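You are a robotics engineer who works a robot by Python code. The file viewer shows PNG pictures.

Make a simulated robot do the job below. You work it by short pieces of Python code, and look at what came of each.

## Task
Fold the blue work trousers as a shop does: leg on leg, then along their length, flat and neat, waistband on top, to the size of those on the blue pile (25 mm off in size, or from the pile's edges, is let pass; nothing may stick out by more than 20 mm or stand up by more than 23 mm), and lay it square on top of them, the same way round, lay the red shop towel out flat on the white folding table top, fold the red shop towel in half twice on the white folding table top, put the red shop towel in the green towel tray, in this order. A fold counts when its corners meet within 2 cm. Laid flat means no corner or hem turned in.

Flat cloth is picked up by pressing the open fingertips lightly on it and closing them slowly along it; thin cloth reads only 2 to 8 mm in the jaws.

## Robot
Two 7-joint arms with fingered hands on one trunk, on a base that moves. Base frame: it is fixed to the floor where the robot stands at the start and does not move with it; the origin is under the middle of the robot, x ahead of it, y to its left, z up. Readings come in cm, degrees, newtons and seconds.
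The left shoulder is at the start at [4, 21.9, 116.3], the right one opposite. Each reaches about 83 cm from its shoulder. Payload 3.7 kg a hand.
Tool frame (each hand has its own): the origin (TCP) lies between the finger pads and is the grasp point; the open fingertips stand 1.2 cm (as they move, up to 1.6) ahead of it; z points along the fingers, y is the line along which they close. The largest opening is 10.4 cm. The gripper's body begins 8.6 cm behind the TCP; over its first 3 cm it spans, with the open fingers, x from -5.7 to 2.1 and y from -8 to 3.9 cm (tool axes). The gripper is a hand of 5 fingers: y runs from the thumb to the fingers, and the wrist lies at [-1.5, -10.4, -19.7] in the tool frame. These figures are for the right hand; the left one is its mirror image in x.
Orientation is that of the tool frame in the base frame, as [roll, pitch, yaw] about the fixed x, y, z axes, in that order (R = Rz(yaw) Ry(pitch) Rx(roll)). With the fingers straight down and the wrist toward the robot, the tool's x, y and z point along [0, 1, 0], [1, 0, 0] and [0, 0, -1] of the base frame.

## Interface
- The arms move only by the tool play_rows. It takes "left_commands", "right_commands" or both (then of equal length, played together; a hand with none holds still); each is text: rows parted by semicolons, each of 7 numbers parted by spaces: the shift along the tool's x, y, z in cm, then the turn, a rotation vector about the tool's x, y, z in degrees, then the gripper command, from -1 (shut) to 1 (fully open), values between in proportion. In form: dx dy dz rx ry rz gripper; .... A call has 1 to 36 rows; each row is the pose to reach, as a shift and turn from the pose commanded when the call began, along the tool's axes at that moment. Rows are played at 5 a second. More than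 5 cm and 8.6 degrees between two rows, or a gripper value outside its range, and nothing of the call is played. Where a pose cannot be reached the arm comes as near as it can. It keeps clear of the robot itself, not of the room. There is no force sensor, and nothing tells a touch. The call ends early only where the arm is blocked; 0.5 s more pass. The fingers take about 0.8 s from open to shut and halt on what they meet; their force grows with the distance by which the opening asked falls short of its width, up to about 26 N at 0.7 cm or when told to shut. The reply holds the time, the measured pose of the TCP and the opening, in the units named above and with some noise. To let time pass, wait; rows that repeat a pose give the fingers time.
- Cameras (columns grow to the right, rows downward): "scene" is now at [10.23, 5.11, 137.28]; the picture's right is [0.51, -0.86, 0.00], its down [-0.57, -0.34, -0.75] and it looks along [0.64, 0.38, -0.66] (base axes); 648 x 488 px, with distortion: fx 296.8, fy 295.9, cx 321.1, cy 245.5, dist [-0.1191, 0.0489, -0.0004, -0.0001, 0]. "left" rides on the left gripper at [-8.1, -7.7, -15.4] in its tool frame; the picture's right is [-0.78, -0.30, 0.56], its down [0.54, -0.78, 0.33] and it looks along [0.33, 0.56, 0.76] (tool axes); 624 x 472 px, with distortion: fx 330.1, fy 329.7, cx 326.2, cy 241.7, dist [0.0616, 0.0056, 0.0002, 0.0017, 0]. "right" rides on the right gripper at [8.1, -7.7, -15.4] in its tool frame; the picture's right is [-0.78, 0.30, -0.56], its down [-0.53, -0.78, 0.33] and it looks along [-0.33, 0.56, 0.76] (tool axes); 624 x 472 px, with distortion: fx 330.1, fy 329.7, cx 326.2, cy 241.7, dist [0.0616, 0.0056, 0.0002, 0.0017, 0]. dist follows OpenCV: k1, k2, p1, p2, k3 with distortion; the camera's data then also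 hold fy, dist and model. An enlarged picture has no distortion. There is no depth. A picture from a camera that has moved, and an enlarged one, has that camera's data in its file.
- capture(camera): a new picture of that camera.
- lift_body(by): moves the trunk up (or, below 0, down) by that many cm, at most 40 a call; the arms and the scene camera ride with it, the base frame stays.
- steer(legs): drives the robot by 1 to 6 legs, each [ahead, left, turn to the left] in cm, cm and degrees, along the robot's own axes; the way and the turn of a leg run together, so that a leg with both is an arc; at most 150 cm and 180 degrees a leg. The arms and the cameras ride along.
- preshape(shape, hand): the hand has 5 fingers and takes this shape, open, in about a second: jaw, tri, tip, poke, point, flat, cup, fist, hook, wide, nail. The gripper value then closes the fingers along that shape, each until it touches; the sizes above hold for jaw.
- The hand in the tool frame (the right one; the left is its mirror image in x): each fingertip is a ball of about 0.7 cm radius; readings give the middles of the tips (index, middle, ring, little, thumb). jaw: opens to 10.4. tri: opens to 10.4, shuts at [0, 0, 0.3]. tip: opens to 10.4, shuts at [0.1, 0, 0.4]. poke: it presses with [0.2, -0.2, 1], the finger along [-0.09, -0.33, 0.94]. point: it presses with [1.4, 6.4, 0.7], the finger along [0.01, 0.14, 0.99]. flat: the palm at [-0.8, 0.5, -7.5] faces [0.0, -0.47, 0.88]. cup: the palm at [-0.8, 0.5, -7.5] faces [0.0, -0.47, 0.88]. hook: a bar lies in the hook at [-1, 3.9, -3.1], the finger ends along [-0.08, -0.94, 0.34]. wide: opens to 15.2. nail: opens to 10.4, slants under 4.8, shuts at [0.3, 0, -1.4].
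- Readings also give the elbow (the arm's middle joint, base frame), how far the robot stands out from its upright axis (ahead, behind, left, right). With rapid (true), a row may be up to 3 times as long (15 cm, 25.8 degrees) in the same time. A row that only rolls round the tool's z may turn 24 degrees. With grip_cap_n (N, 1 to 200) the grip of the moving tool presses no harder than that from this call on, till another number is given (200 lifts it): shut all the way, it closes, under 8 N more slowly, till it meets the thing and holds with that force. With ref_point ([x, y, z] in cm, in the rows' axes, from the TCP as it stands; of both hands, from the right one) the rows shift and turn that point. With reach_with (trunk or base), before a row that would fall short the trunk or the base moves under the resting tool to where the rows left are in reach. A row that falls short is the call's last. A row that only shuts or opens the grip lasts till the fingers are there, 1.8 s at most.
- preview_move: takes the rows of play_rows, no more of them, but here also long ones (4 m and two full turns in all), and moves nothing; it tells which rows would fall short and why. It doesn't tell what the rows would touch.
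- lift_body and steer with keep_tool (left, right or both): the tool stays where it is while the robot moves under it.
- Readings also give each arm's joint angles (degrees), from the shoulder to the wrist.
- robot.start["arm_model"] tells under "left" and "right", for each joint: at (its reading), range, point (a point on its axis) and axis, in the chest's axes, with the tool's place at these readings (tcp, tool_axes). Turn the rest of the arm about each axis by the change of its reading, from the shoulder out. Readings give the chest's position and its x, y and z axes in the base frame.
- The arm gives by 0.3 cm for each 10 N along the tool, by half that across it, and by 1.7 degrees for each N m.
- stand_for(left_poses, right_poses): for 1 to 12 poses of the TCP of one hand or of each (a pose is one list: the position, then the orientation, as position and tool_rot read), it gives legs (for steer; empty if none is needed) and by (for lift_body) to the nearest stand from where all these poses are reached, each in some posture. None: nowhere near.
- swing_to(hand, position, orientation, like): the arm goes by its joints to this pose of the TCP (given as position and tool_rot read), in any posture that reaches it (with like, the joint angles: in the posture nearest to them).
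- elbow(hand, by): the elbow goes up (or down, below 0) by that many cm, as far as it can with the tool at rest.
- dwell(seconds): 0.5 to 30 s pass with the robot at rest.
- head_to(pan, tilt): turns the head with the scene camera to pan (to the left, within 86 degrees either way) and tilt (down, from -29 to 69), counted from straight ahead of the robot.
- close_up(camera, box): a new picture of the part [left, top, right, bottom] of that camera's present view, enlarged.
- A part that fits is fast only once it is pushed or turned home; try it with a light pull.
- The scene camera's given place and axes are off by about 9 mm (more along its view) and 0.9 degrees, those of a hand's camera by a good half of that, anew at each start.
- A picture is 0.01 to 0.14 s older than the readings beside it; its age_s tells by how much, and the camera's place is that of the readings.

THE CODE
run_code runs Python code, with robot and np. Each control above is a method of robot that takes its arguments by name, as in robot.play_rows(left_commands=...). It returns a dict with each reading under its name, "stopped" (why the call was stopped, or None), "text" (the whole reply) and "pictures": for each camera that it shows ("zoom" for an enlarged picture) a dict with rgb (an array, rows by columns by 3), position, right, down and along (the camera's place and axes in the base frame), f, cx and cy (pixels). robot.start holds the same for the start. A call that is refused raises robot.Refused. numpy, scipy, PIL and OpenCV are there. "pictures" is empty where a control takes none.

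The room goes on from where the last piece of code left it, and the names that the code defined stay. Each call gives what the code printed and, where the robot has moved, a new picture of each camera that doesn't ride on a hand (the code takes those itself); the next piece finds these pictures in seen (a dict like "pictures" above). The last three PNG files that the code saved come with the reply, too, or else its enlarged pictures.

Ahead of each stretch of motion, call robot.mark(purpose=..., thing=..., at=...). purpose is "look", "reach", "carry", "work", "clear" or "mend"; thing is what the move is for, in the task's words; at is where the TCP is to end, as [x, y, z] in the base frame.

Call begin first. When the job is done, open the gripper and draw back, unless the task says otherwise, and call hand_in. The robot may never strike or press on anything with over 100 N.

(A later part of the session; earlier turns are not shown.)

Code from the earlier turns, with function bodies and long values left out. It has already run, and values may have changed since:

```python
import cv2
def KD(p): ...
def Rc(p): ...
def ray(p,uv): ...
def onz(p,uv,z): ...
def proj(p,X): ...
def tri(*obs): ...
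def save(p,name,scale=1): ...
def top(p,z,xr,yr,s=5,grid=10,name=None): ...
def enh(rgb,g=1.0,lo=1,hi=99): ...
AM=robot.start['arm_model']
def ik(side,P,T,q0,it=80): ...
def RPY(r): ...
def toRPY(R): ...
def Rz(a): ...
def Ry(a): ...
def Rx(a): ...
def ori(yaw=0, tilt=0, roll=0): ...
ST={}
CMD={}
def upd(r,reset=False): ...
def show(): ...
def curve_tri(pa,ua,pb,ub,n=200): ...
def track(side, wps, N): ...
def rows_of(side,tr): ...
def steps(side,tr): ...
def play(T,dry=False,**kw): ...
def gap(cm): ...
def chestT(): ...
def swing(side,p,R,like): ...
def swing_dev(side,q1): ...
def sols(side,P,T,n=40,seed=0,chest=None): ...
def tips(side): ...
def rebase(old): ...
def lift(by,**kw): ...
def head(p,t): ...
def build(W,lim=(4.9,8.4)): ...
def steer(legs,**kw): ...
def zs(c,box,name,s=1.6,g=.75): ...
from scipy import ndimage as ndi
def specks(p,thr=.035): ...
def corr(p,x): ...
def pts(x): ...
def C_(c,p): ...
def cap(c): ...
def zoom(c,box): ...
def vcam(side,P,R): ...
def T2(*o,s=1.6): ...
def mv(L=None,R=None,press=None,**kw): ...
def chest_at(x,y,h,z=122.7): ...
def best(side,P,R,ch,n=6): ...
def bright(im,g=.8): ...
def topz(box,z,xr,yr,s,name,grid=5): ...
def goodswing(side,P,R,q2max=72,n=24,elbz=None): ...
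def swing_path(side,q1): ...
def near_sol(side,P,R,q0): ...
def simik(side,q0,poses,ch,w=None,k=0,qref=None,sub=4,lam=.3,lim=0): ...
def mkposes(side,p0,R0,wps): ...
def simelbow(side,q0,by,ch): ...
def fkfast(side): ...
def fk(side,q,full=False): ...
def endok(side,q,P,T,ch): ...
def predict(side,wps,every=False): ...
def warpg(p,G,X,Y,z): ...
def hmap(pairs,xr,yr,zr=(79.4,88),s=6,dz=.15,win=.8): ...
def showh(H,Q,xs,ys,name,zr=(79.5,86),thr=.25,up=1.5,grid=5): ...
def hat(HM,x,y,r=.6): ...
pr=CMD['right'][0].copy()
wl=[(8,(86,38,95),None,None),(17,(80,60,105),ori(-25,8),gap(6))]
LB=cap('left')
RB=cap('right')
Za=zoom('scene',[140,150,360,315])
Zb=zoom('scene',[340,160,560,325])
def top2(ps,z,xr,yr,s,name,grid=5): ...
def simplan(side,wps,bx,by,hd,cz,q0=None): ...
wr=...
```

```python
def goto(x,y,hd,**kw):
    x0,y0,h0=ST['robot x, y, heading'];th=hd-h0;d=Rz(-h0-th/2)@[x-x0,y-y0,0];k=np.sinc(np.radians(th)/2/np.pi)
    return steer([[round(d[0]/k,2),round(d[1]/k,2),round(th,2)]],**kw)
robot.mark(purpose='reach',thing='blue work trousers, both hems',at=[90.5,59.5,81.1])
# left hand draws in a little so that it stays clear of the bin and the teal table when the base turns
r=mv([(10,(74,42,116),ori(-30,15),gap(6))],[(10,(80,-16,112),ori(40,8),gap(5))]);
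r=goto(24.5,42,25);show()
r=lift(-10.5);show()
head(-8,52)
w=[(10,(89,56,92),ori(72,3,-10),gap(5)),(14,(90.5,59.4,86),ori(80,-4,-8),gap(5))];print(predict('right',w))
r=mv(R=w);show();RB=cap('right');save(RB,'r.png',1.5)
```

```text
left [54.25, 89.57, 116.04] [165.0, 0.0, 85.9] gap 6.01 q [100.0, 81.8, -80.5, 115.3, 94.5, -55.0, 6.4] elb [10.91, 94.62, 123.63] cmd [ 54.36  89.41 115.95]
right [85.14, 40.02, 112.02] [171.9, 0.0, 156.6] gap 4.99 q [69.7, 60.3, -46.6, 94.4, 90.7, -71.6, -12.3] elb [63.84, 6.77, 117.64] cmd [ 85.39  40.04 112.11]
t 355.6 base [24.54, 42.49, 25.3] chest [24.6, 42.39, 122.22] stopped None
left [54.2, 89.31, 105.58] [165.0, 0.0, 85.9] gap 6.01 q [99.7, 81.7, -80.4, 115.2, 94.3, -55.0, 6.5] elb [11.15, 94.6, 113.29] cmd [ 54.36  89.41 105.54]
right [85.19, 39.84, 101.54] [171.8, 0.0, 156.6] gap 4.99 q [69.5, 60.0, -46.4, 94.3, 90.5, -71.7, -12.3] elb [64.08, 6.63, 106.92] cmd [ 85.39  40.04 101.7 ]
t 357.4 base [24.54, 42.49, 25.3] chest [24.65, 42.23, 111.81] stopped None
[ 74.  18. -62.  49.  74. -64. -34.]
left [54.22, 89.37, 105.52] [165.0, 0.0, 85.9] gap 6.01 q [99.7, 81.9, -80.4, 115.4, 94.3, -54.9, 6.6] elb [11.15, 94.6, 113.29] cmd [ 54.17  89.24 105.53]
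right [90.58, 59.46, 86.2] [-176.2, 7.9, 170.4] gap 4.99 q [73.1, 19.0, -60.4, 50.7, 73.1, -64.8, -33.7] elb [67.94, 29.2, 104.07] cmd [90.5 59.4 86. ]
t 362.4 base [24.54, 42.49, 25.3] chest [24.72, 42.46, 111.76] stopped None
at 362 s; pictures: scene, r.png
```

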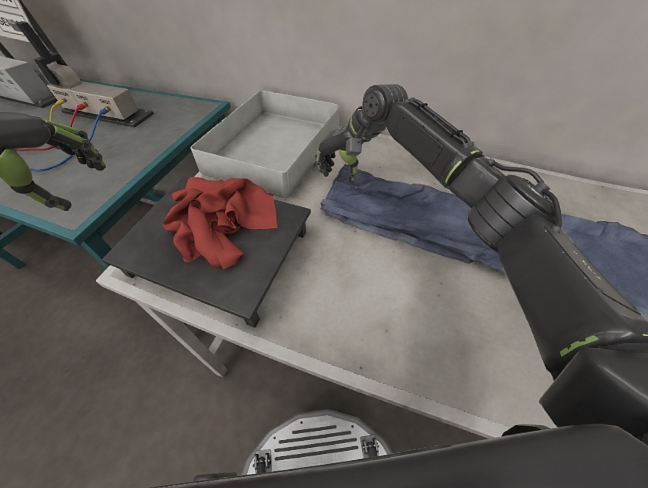

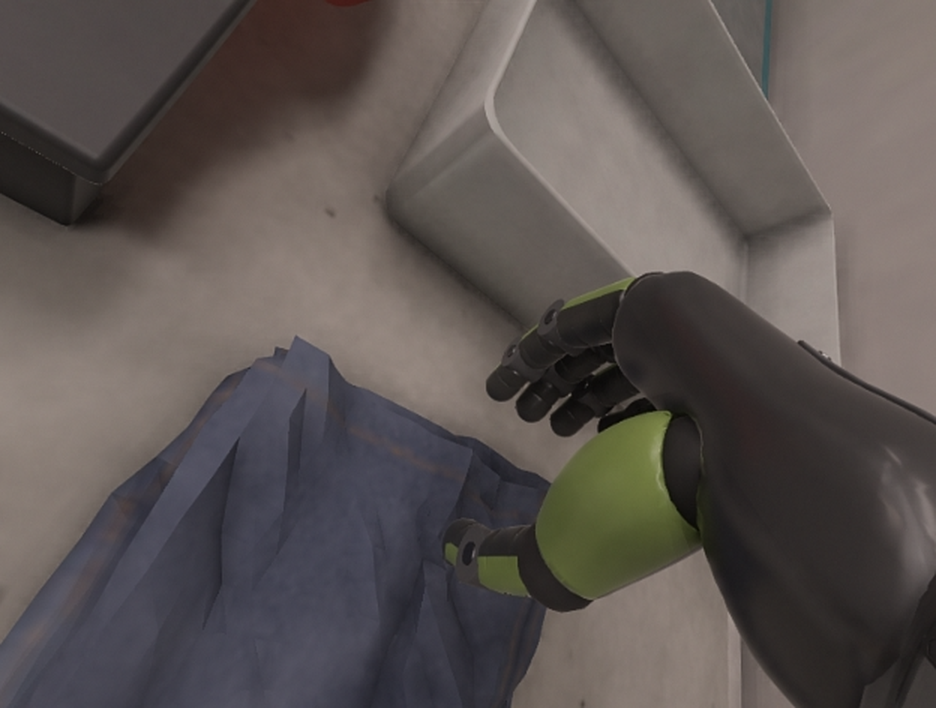

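```python
r=mv(R=[(5,(89.8,59.3,80.9),ori(82,-4,-8),gap(5))],press=True);show();print(tips('right'))
r=mv(R=[(9,(89.5,57.2,81.0),None,-1),(11,None,None,-1)],press=True);print(ST['right_finger_gap'],ST['right_fingertips'])
save(cap('right'),'r0.png',1.2)
robot.mark(purpose='work',thing='blue work trousers, fold the hems in',at=[88,16,84])
r=mv(R=[(6,(89.4,53,90),ori(83,5,-10),-1)]);show();print(ST['right_finger_gap'],ST['right_fingertips'])
save(cap('right'),'r.png',1.2);Zs=zs('scene',[300,130,440,260],'z1.png')
```

```text
left [54.24, 89.44, 105.5] [165.0, 0.0, 85.9] gap 6.01 q [99.8, 81.7, -80.3, 115.2, 94.4, -55.1, 6.5] elb [11.1, 94.7, 113.04] cmd [ 54.22  89.37 105.52]
right [89.88, 59.37, 81.34] [-176.7, 8.0, 172.2] gap 4.98 q [69.1, 19.2, -62.3, 50.1, 74.6, -59.7, -37.1] elb [67.34, 28.44, 101.84] cmd [89.8 59.3 80.9]
t 363.9 base [24.55, 42.49, 25.3] chest [24.55, 42.4, 111.59] stopped None
[[89.91 62.39 80.63]
 [91.44 62.4  80.93]
 [93.18 62.31 81.51]
 [94.5  62.39 82.91]
 [89.43 56.09 81.24]]
0.34 [[0.13, 1.11, 0.41], [-1.27, 0.8, 0.27], [-2.82, 0.38, -0.07], [-4.27, 0.64, -1.21], [-0.21, -0.06, 0.06]]
left [54.29, 89.44, 105.5] [165.0, 0.0, 85.9] gap 6.01 q [99.7, 81.8, -80.3, 115.2, 94.4, -55.0, 6.4] elb [11.1, 94.7, 113.04] cmd [ 54.24  89.47 105.48]
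right [89.25, 52.66, 90.03] [175.1, 10.2, 172.4] gap 0.13 q [67.7, 37.1, -56.1, 74.0, 80.1, -62.2, -34.0] elb [67.4, 18.74, 102.97] cmd [89.4 53.  90. ]
t 368.5 base [24.54, 42.49, 25.3] chest [24.7, 42.37, 111.85] stopped None
0.13 [[0.68, 1.07, 0.44], [-1.1, 0.79, 0.4], [-2.82, 0.26, 0.06], [-4.26, 0.43, -1.29], [0.28, -0.23, 0.09]]
at 369 s; pictures: scene, r0.png, r.png, z1.png
```

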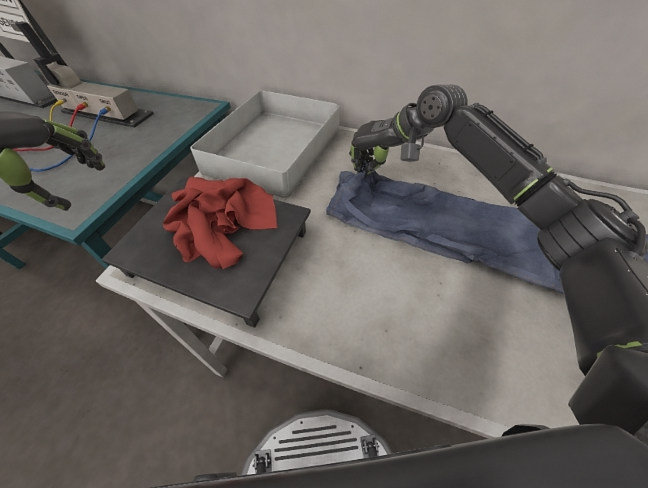

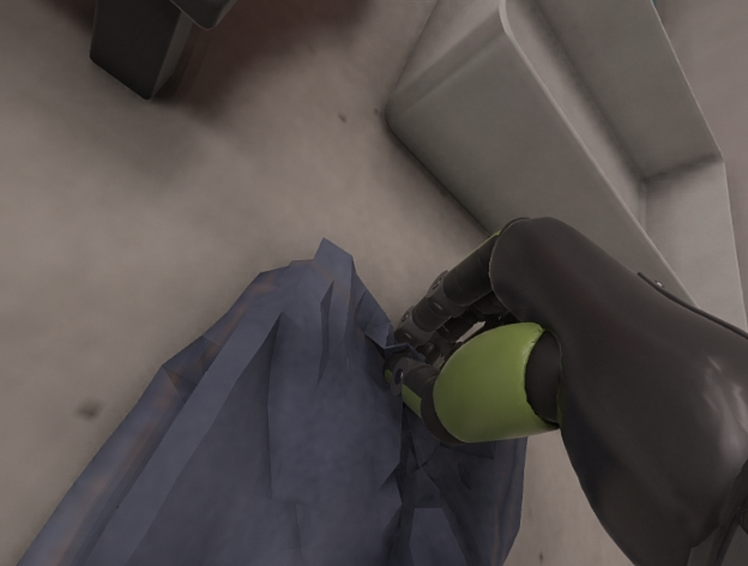

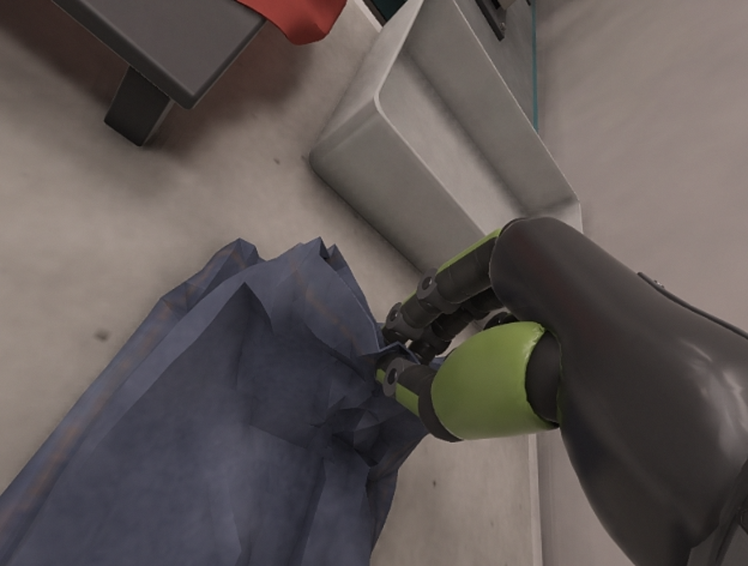

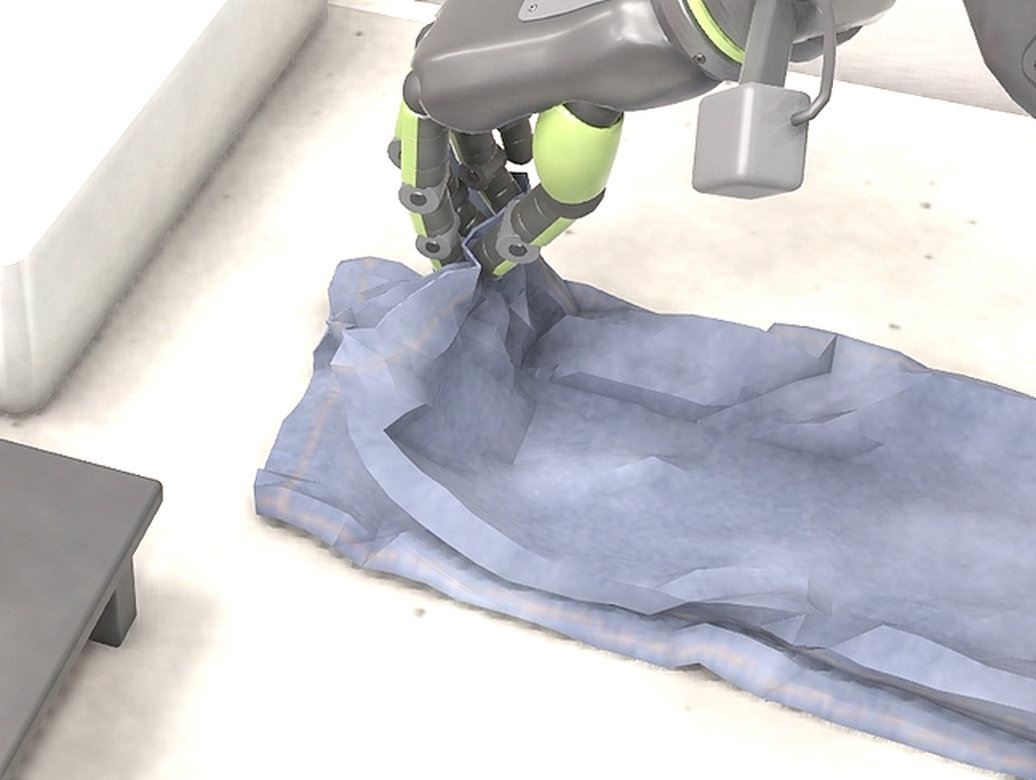

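```python
show()
p=cap('scene'); save(p,'a.png',1.6)
p2=cap('right'); save(p2,'b.png',1.6)
p3=cap('left'); save(p3,'c.png',1.6)
```

```text
left [54.29, 89.44, 105.5] [165.0, 0.0, 85.9] gap 6.01 q [99.7, 81.8, -80.3, 115.2, 94.4, -55.0, 6.4] elb [11.1, 94.7, 113.04] cmd [ 54.24  89.47 105.48]
right [89.25, 52.66, 90.03] [175.1, 10.2, 172.4] gap 0.13 q [67.7, 37.1, -56.1, 74.0, 80.1, -62.2, -34.0] elb [67.4, 18.74, 102.97] cmd [89.4 53.  90. ]
t 368.5 base [24.54, 42.49, 25.3] chest [24.7, 42.37, 111.85] stopped None
at 369 s; pictures: a.png, b.png, c.png
```

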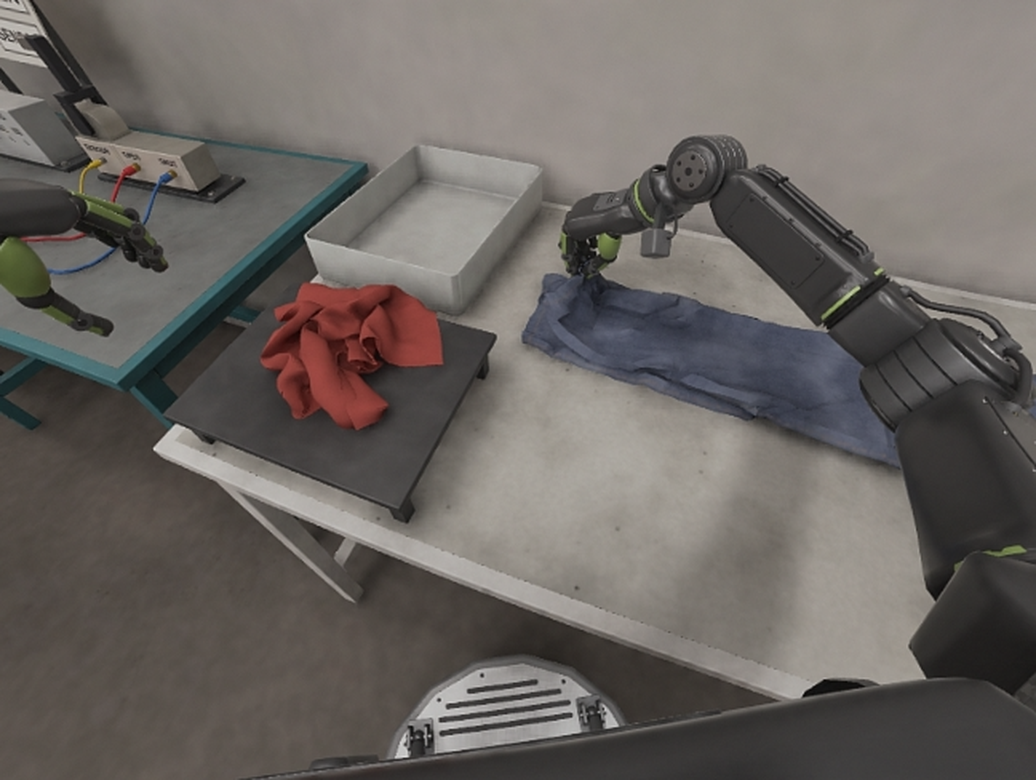

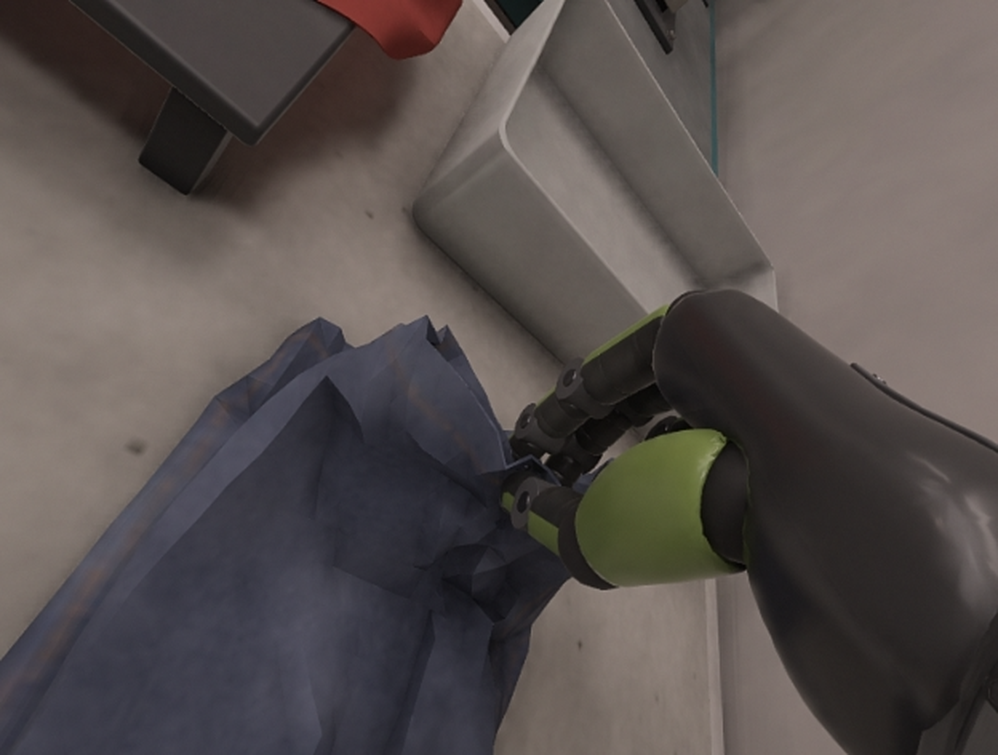

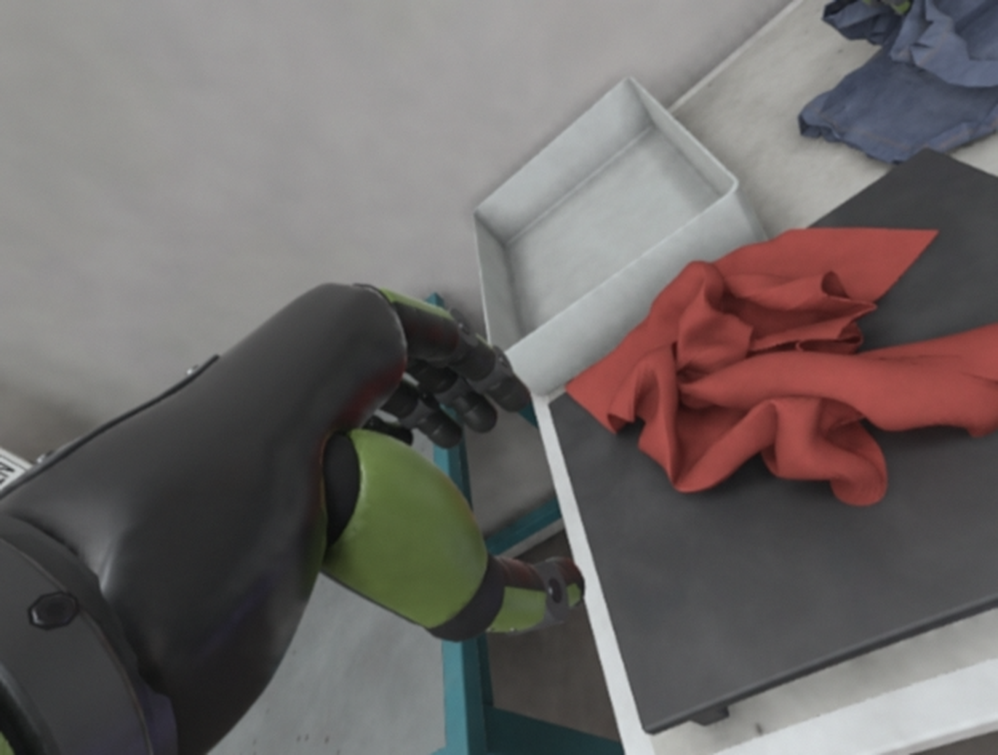

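```python
z1=zs('scene',[310,140,430,230],'a.png')
z2=zs('left',[480,0,624,110],'b.png')
z3=zs('right',[150,170,400,360],'c.png')
```

```text
at 369 s; pictures: a.png, b.png, c.png
```

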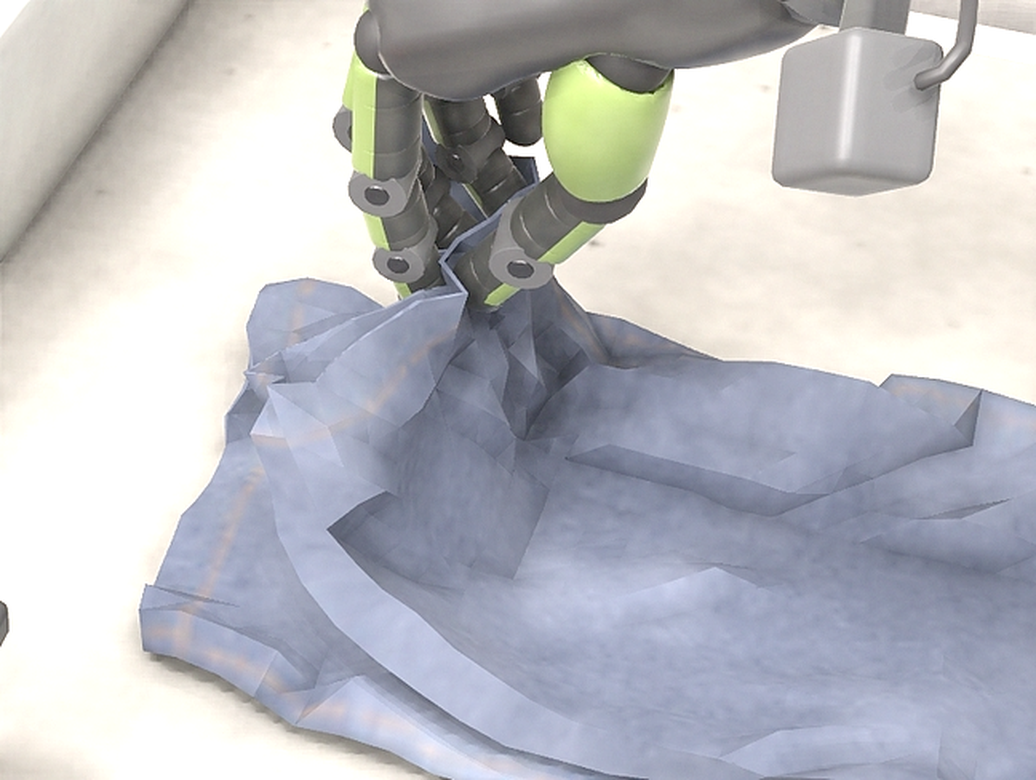

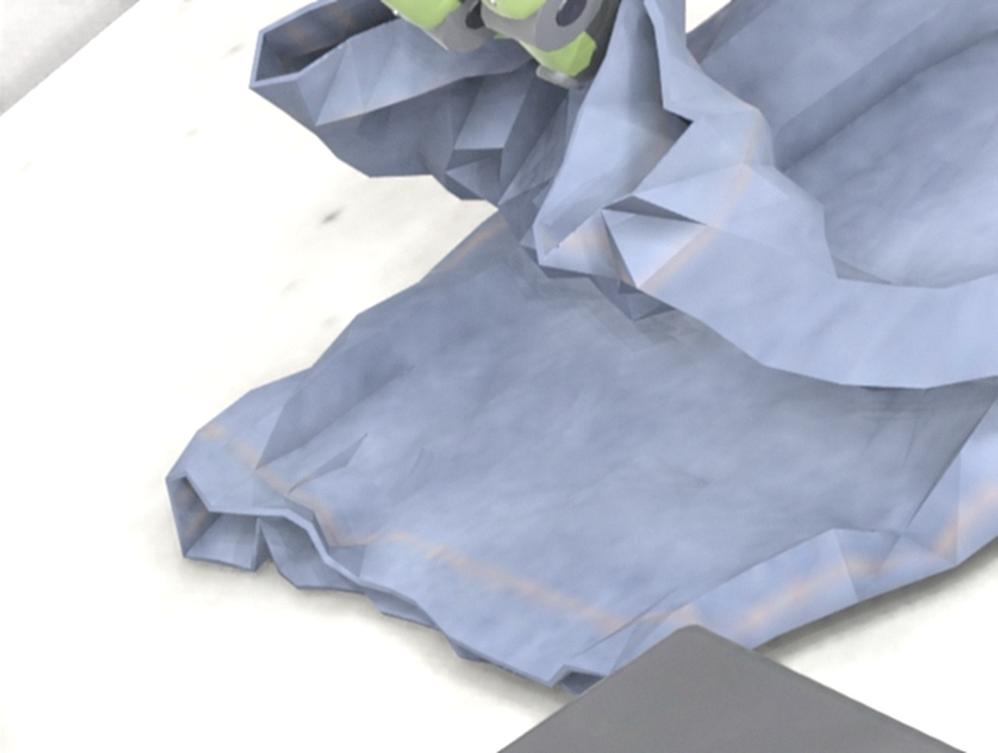

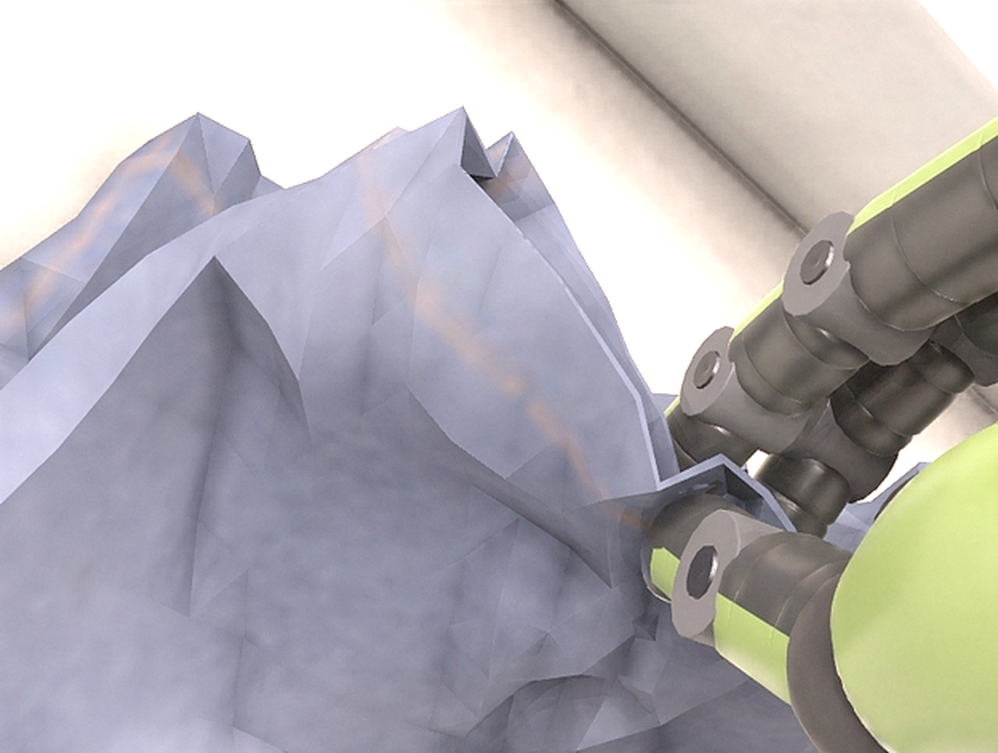

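```python
W=[(3,[89.1,45.5,95.5],ori(84,10,-12),-1),(6,[88.8,36,98],ori(86,17,-14),-1),(9,[88.6,26,95.5],ori(87,24,-15),-1),(12,[88.5,18,89.5],ori(88,29,-15),-1),(14,[88.5,14.8,86],ori(88,31,-15),-1)]
print(simplan('right',W,*ST['robot x, y, heading'],ST['chest position'][2])[:3])
```

```text
(0.0, array([88., 63., 92., 52., 13., 40., 62.]), array([  23.,   73.,  -26.,   54.,  151.,  -75., -110.]))
at 369 s; pictures: none, as the robot has not moved
```

```python
robot.mark(purpose='work',thing='blue work trousers',at=[88.5,14.8,86])
mv(R=W);show()
p=cap('scene'); save(p,'a.png',1.6)
z=topz([300,130,560,310],81,(65,110),(-5,70),12,'b.png')
p2=cap('right'); save(p2,'c.png',1.6)
```

```text
left [54.4, 89.27, 105.58] [165.1, -0.1, 85.9] gap 6.01 q [99.6, 81.7, -80.4, 115.1, 94.3, -54.8, 6.4] elb [11.16, 94.69, 113.23] cmd [ 54.29  89.44 105.5 ]
right [88.47, 15.03, 86.01] [148.2, 12.5, 170.2] gap 0.0 q [20.0, 71.3, -19.4, 54.7, 145.5, -75.4, -107.6] elb [55.28, -0.53, 102.44] cmd [88.5 14.8 86. ]
t 372.1 base [24.54, 42.49, 25.3] chest [24.67, 42.24, 111.84] stopped None
at 372 s; pictures: scene, a.png, b.png, c.png
```

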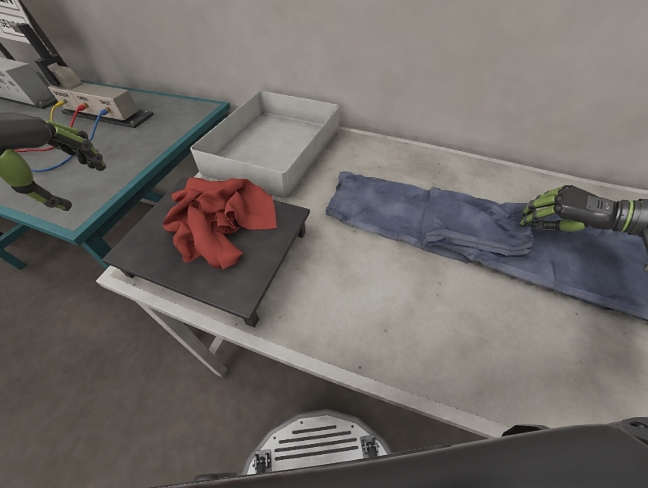

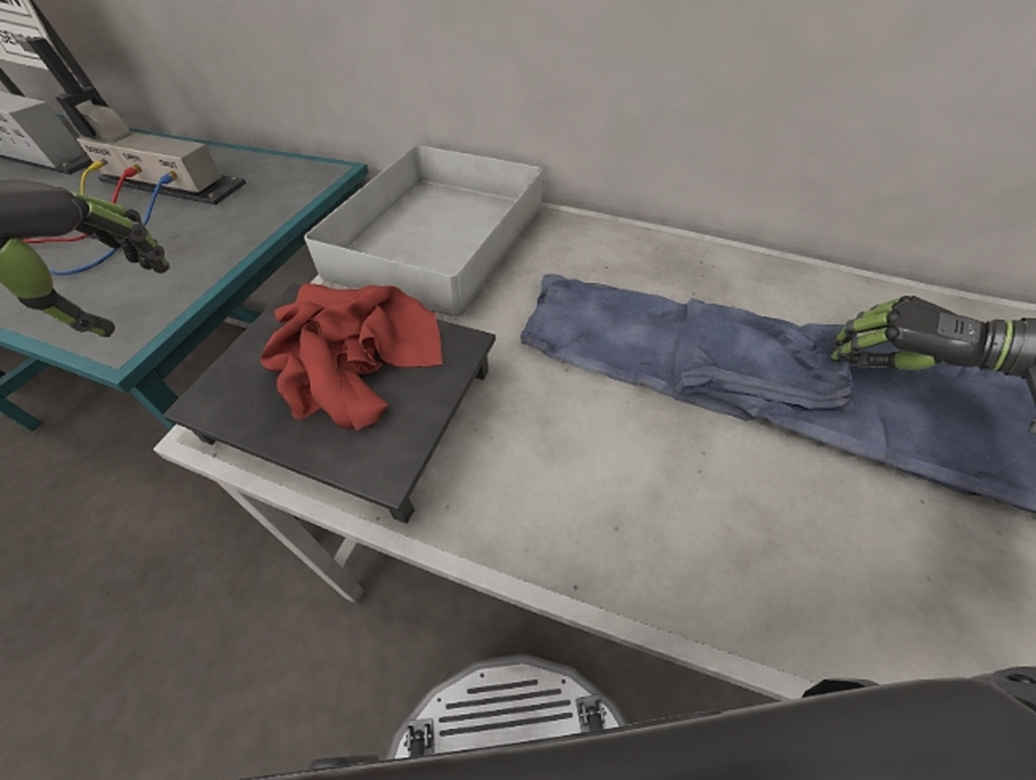

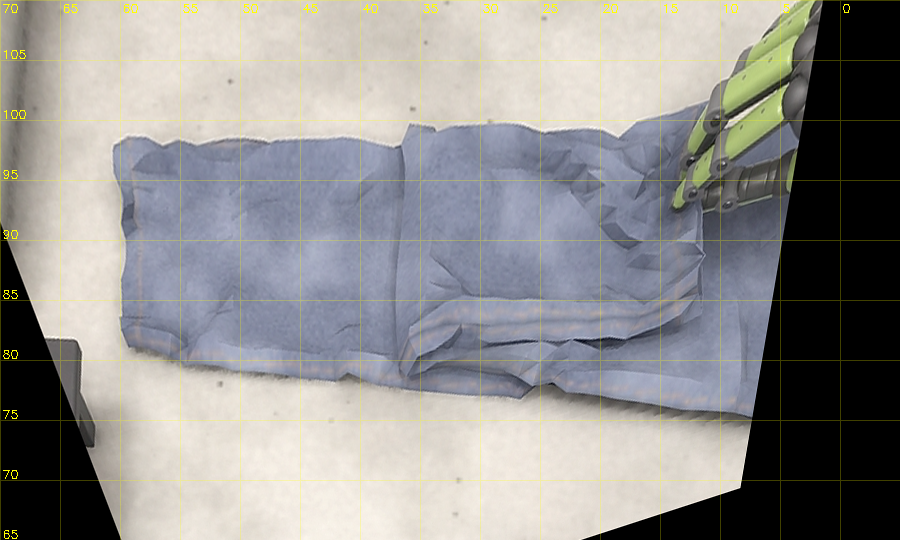

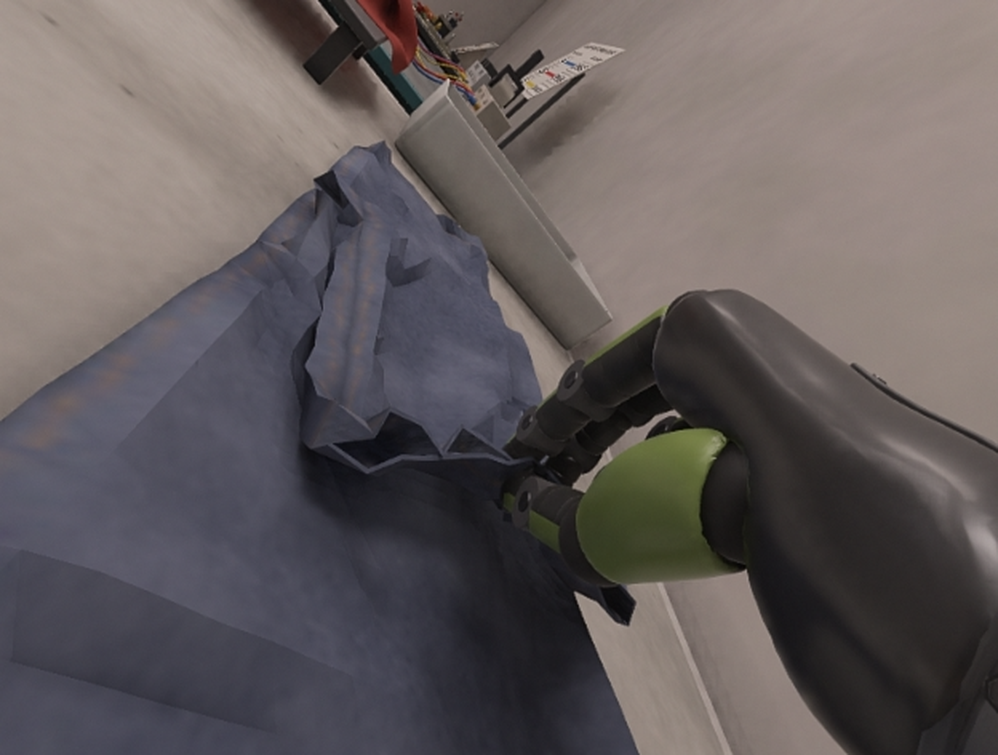

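```python
W=[(3,[88.3,12.2,83.9],ori(88,31,-15),-1),(4,[88.3,12.0,83.8],ori(88,31,-15),-1),(7,[88.3,11.5,84.0],ori(88,31,-15),gap(3)),(10,[88.3,7.5,86],ori(88,29,-15),gap(3.5)),(12,[88.3,8,91],ori(88,26,-15),gap(4))]
W2=[(4,[88.6,22,95],ori(87,22,-15),gap(5)),(9,[89,42,94],ori(85,10,-12),gap(5.5)),(14,[89.3,57.5,87],ori(83,2,-8),gap(5.5))]
bs=(*ST['robot x, y, heading'],ST['chest position'][2])
print(simplan('right',W+[(w[0]+12,)+w[1:] for w in W2],*bs)[:3])
robot.mark(purpose='work',thing='blue work trousers',at=[88.3,12.0,83.8])
mv(R=W[:2])
robot.mark(purpose='clear',thing='blue work trousers',at=[88.3,8,91])
mv(R=[(w[0]-4,)+w[1:] for w in W[2:]]);show()
z=topz([300,130,560,310],81,(65,110),(-5,70),12,'b.png')
p2=cap('right'); save(p2,'c.png',1.6)
```

```text
(0.0, array([86., 50., 91., 31., 19., 23., 57.]), array([ 68.,  27., -56.,  64.,  75., -63., -34.]))
left [54.4, 89.25, 105.59] [165.1, -0.2, 86.0] gap 6.01 q [99.6, 81.7, -80.4, 115.1, 94.3, -54.8, 6.4] elb [11.16, 94.69, 113.23] cmd [ 54.41  89.25 105.59]
right [88.24, 8.11, 91.18] [153.1, 13.1, 171.1] gap 3.92 q [29.3, 75.6, -19.2, 45.4, 138.0, -87.4, -104.7] elb [55.93, -0.72, 105.01] cmd [88.3  8.  91. ]
t 376.1 base [24.54, 42.49, 25.3] chest [24.67, 42.22, 111.84] stopped None
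at 376 s; pictures: scene, b.png, c.png
```

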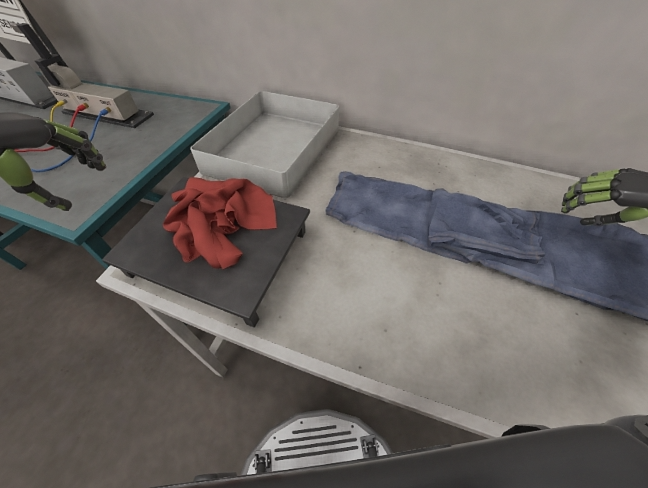

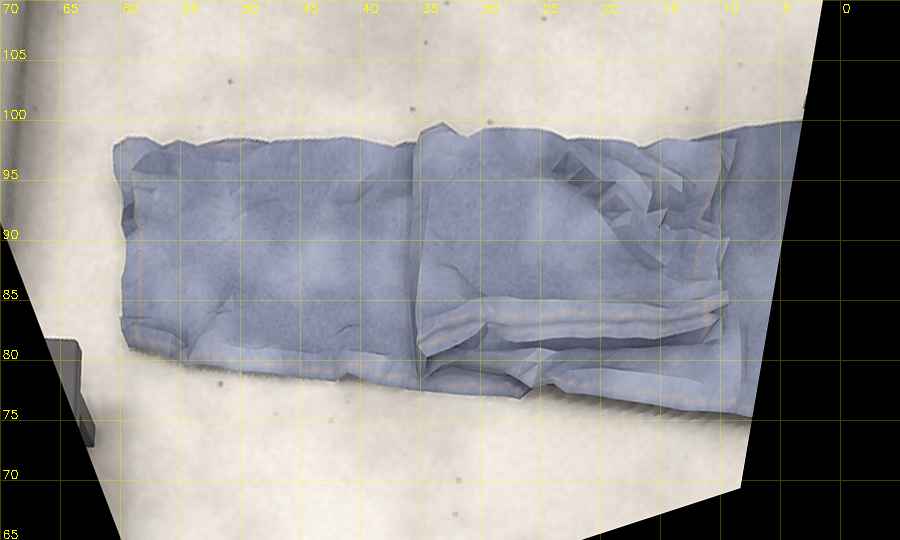

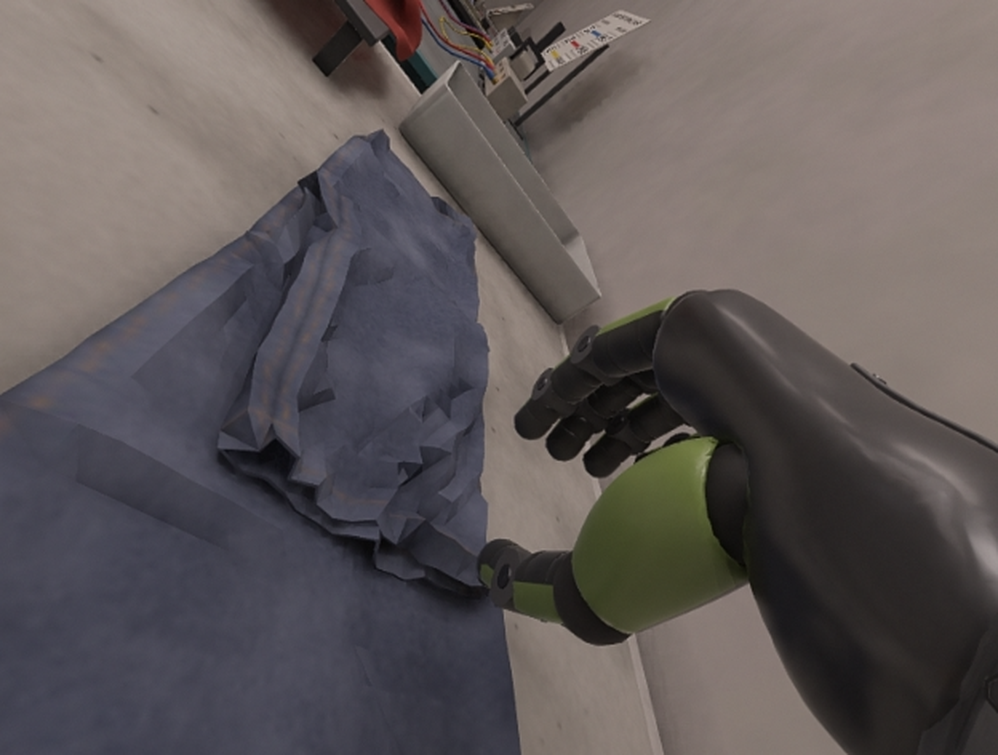

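```python
PA=cap('right');ZA=z
robot.mark(purpose='reach',thing='blue work trousers',at=[89.3,57.0,81])
mv(R=[(4,[88.6,22,95],ori(87,22,-15),gap(5)),(9,[89,42,93],ori(85,10,-12),gap(5.5)),(14,[89.3,58.2,84.5],ori(84,0,-3),gap(5.5))]);show()
print(tips('right').round(1))
z=zs('scene',[310,140,430,230],'a.png')
z2=zs('left',[480,0,624,110],'b.png')
p2=cap('right'); save(p2,'c.png',1.6)
```

```text
left [54.29, 89.37, 105.63] [165.0, -0.1, 85.9] gap 6.01 q [99.7, 81.8, -80.3, 115.3, 94.4, -55.0, 6.5] elb [11.31, 94.52, 113.24] cmd [ 54.4   89.25 105.59]
right [89.62, 58.18, 84.29] [-180.0, 3.3, 173.9] gap 5.35 q [68.3, 20.9, -54.0, 50.9, 77.5, -66.1, -41.5] elb [67.33, 27.56, 101.88] cmd [89.3 58.2 84.5]
t 379.9 base [24.54, 42.49, 25.3] chest [24.71, 42.38, 111.77] stopped None
[[89.4 61.6 83.9]
 [91.1 61.5 84. ]
 [92.8 61.4 84.4]
 [94.  61.4 85.7]
 [89.4 54.7 84. ]]
at 380 s; pictures: scene, a.png, b.png, c.png
```

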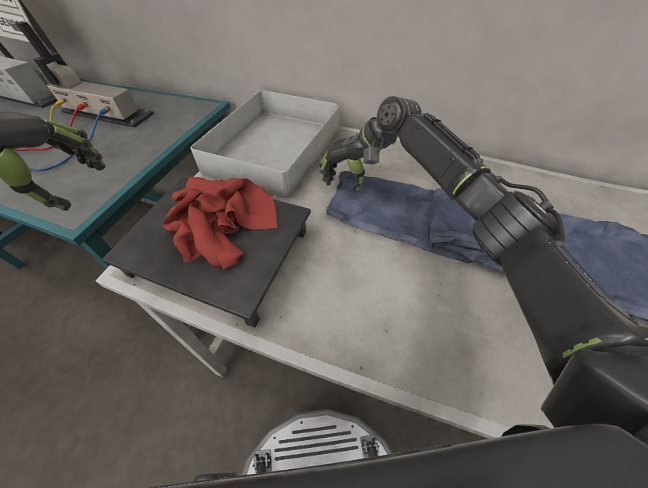

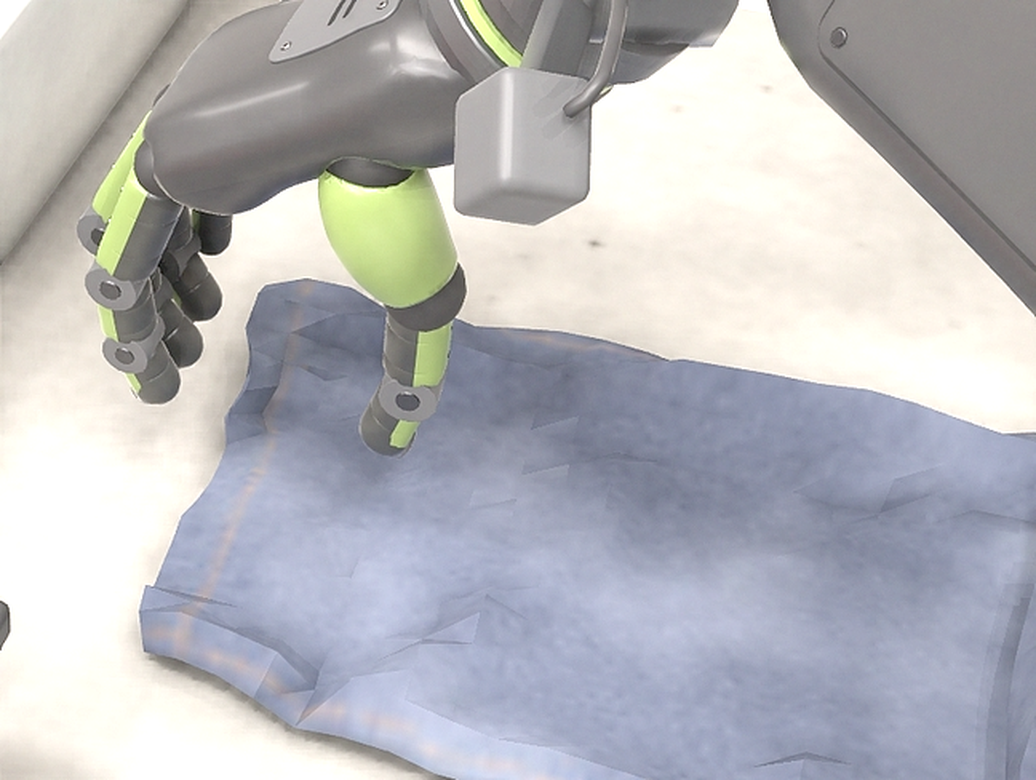

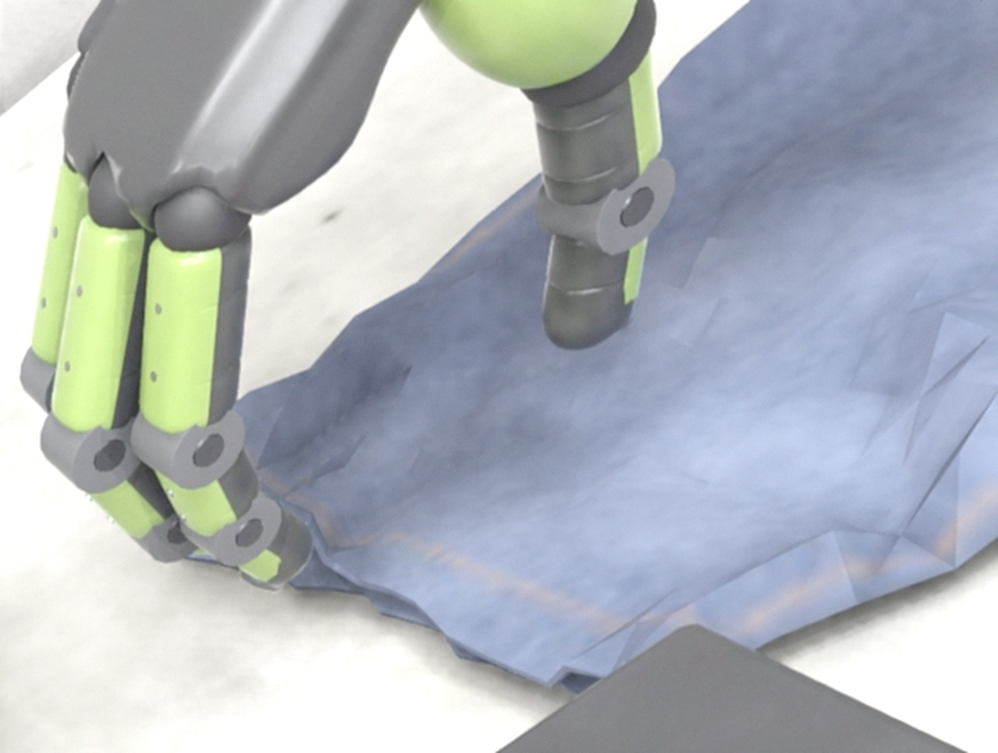

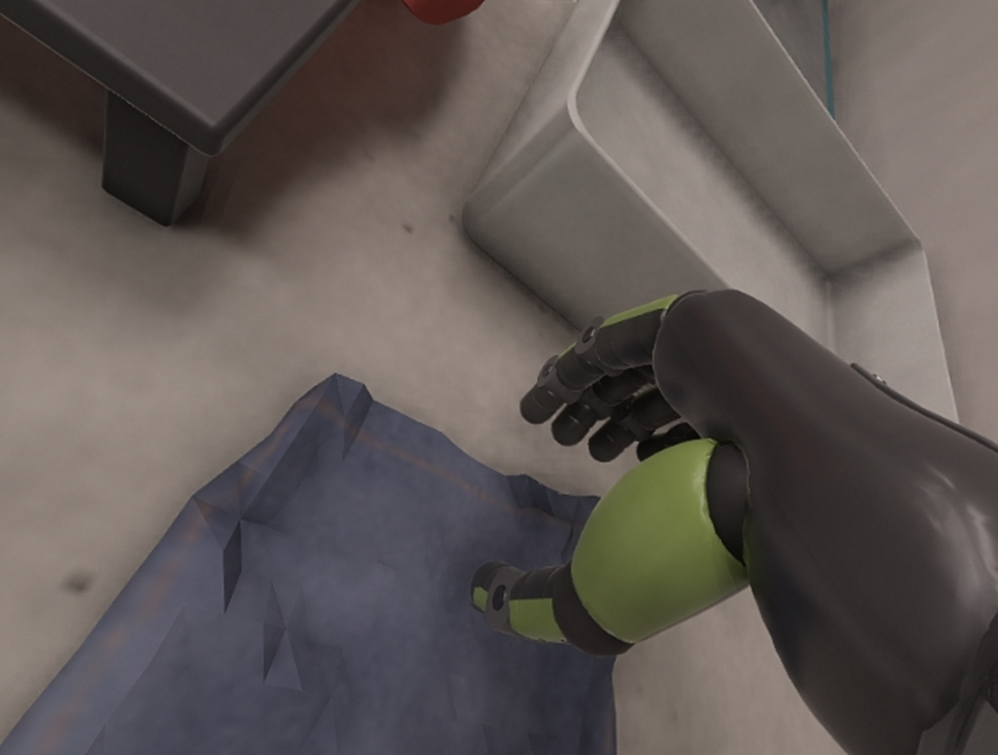

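```python
R0=ori(85,0,-3)
mv(R=[(3,[88.9,58.2,80.9],R0,gap(5.5)),(4,[88.9,58.2,80.9],R0,gap(5.5)),(11,[88.9,56.9,80.9],R0,-1),(13,[88.9,56.9,80.95],R0,-1)],press=True);show()
z=zs('scene',[310,140,430,230],'a.png')
z2=zs('left',[480,0,624,110],'b.png')
p2=zs('right',[200,200,440,380],'c.png')
```

```text
left [54.27, 89.37, 105.63] [165.0, -0.1, 85.9] gap 6.01 q [99.6, 81.8, -80.4, 115.3, 94.3, -54.9, 6.5] elb [11.32, 94.55, 113.5] cmd [ 54.29  89.37 105.63]
right [88.66, 57.01, 81.23] [179.8, 3.2, 175.1] gap 0.95 q [64.6, 23.1, -55.0, 53.2, 79.3, -63.4, -43.9] elb [66.84, 26.42, 100.05] cmd [88.9  56.9  80.95]
t 383.4 base [24.54, 42.49, 25.3] chest [24.62, 42.38, 111.84] stopped None
at 383 s; pictures: scene, a.png, b.png, c.png
```

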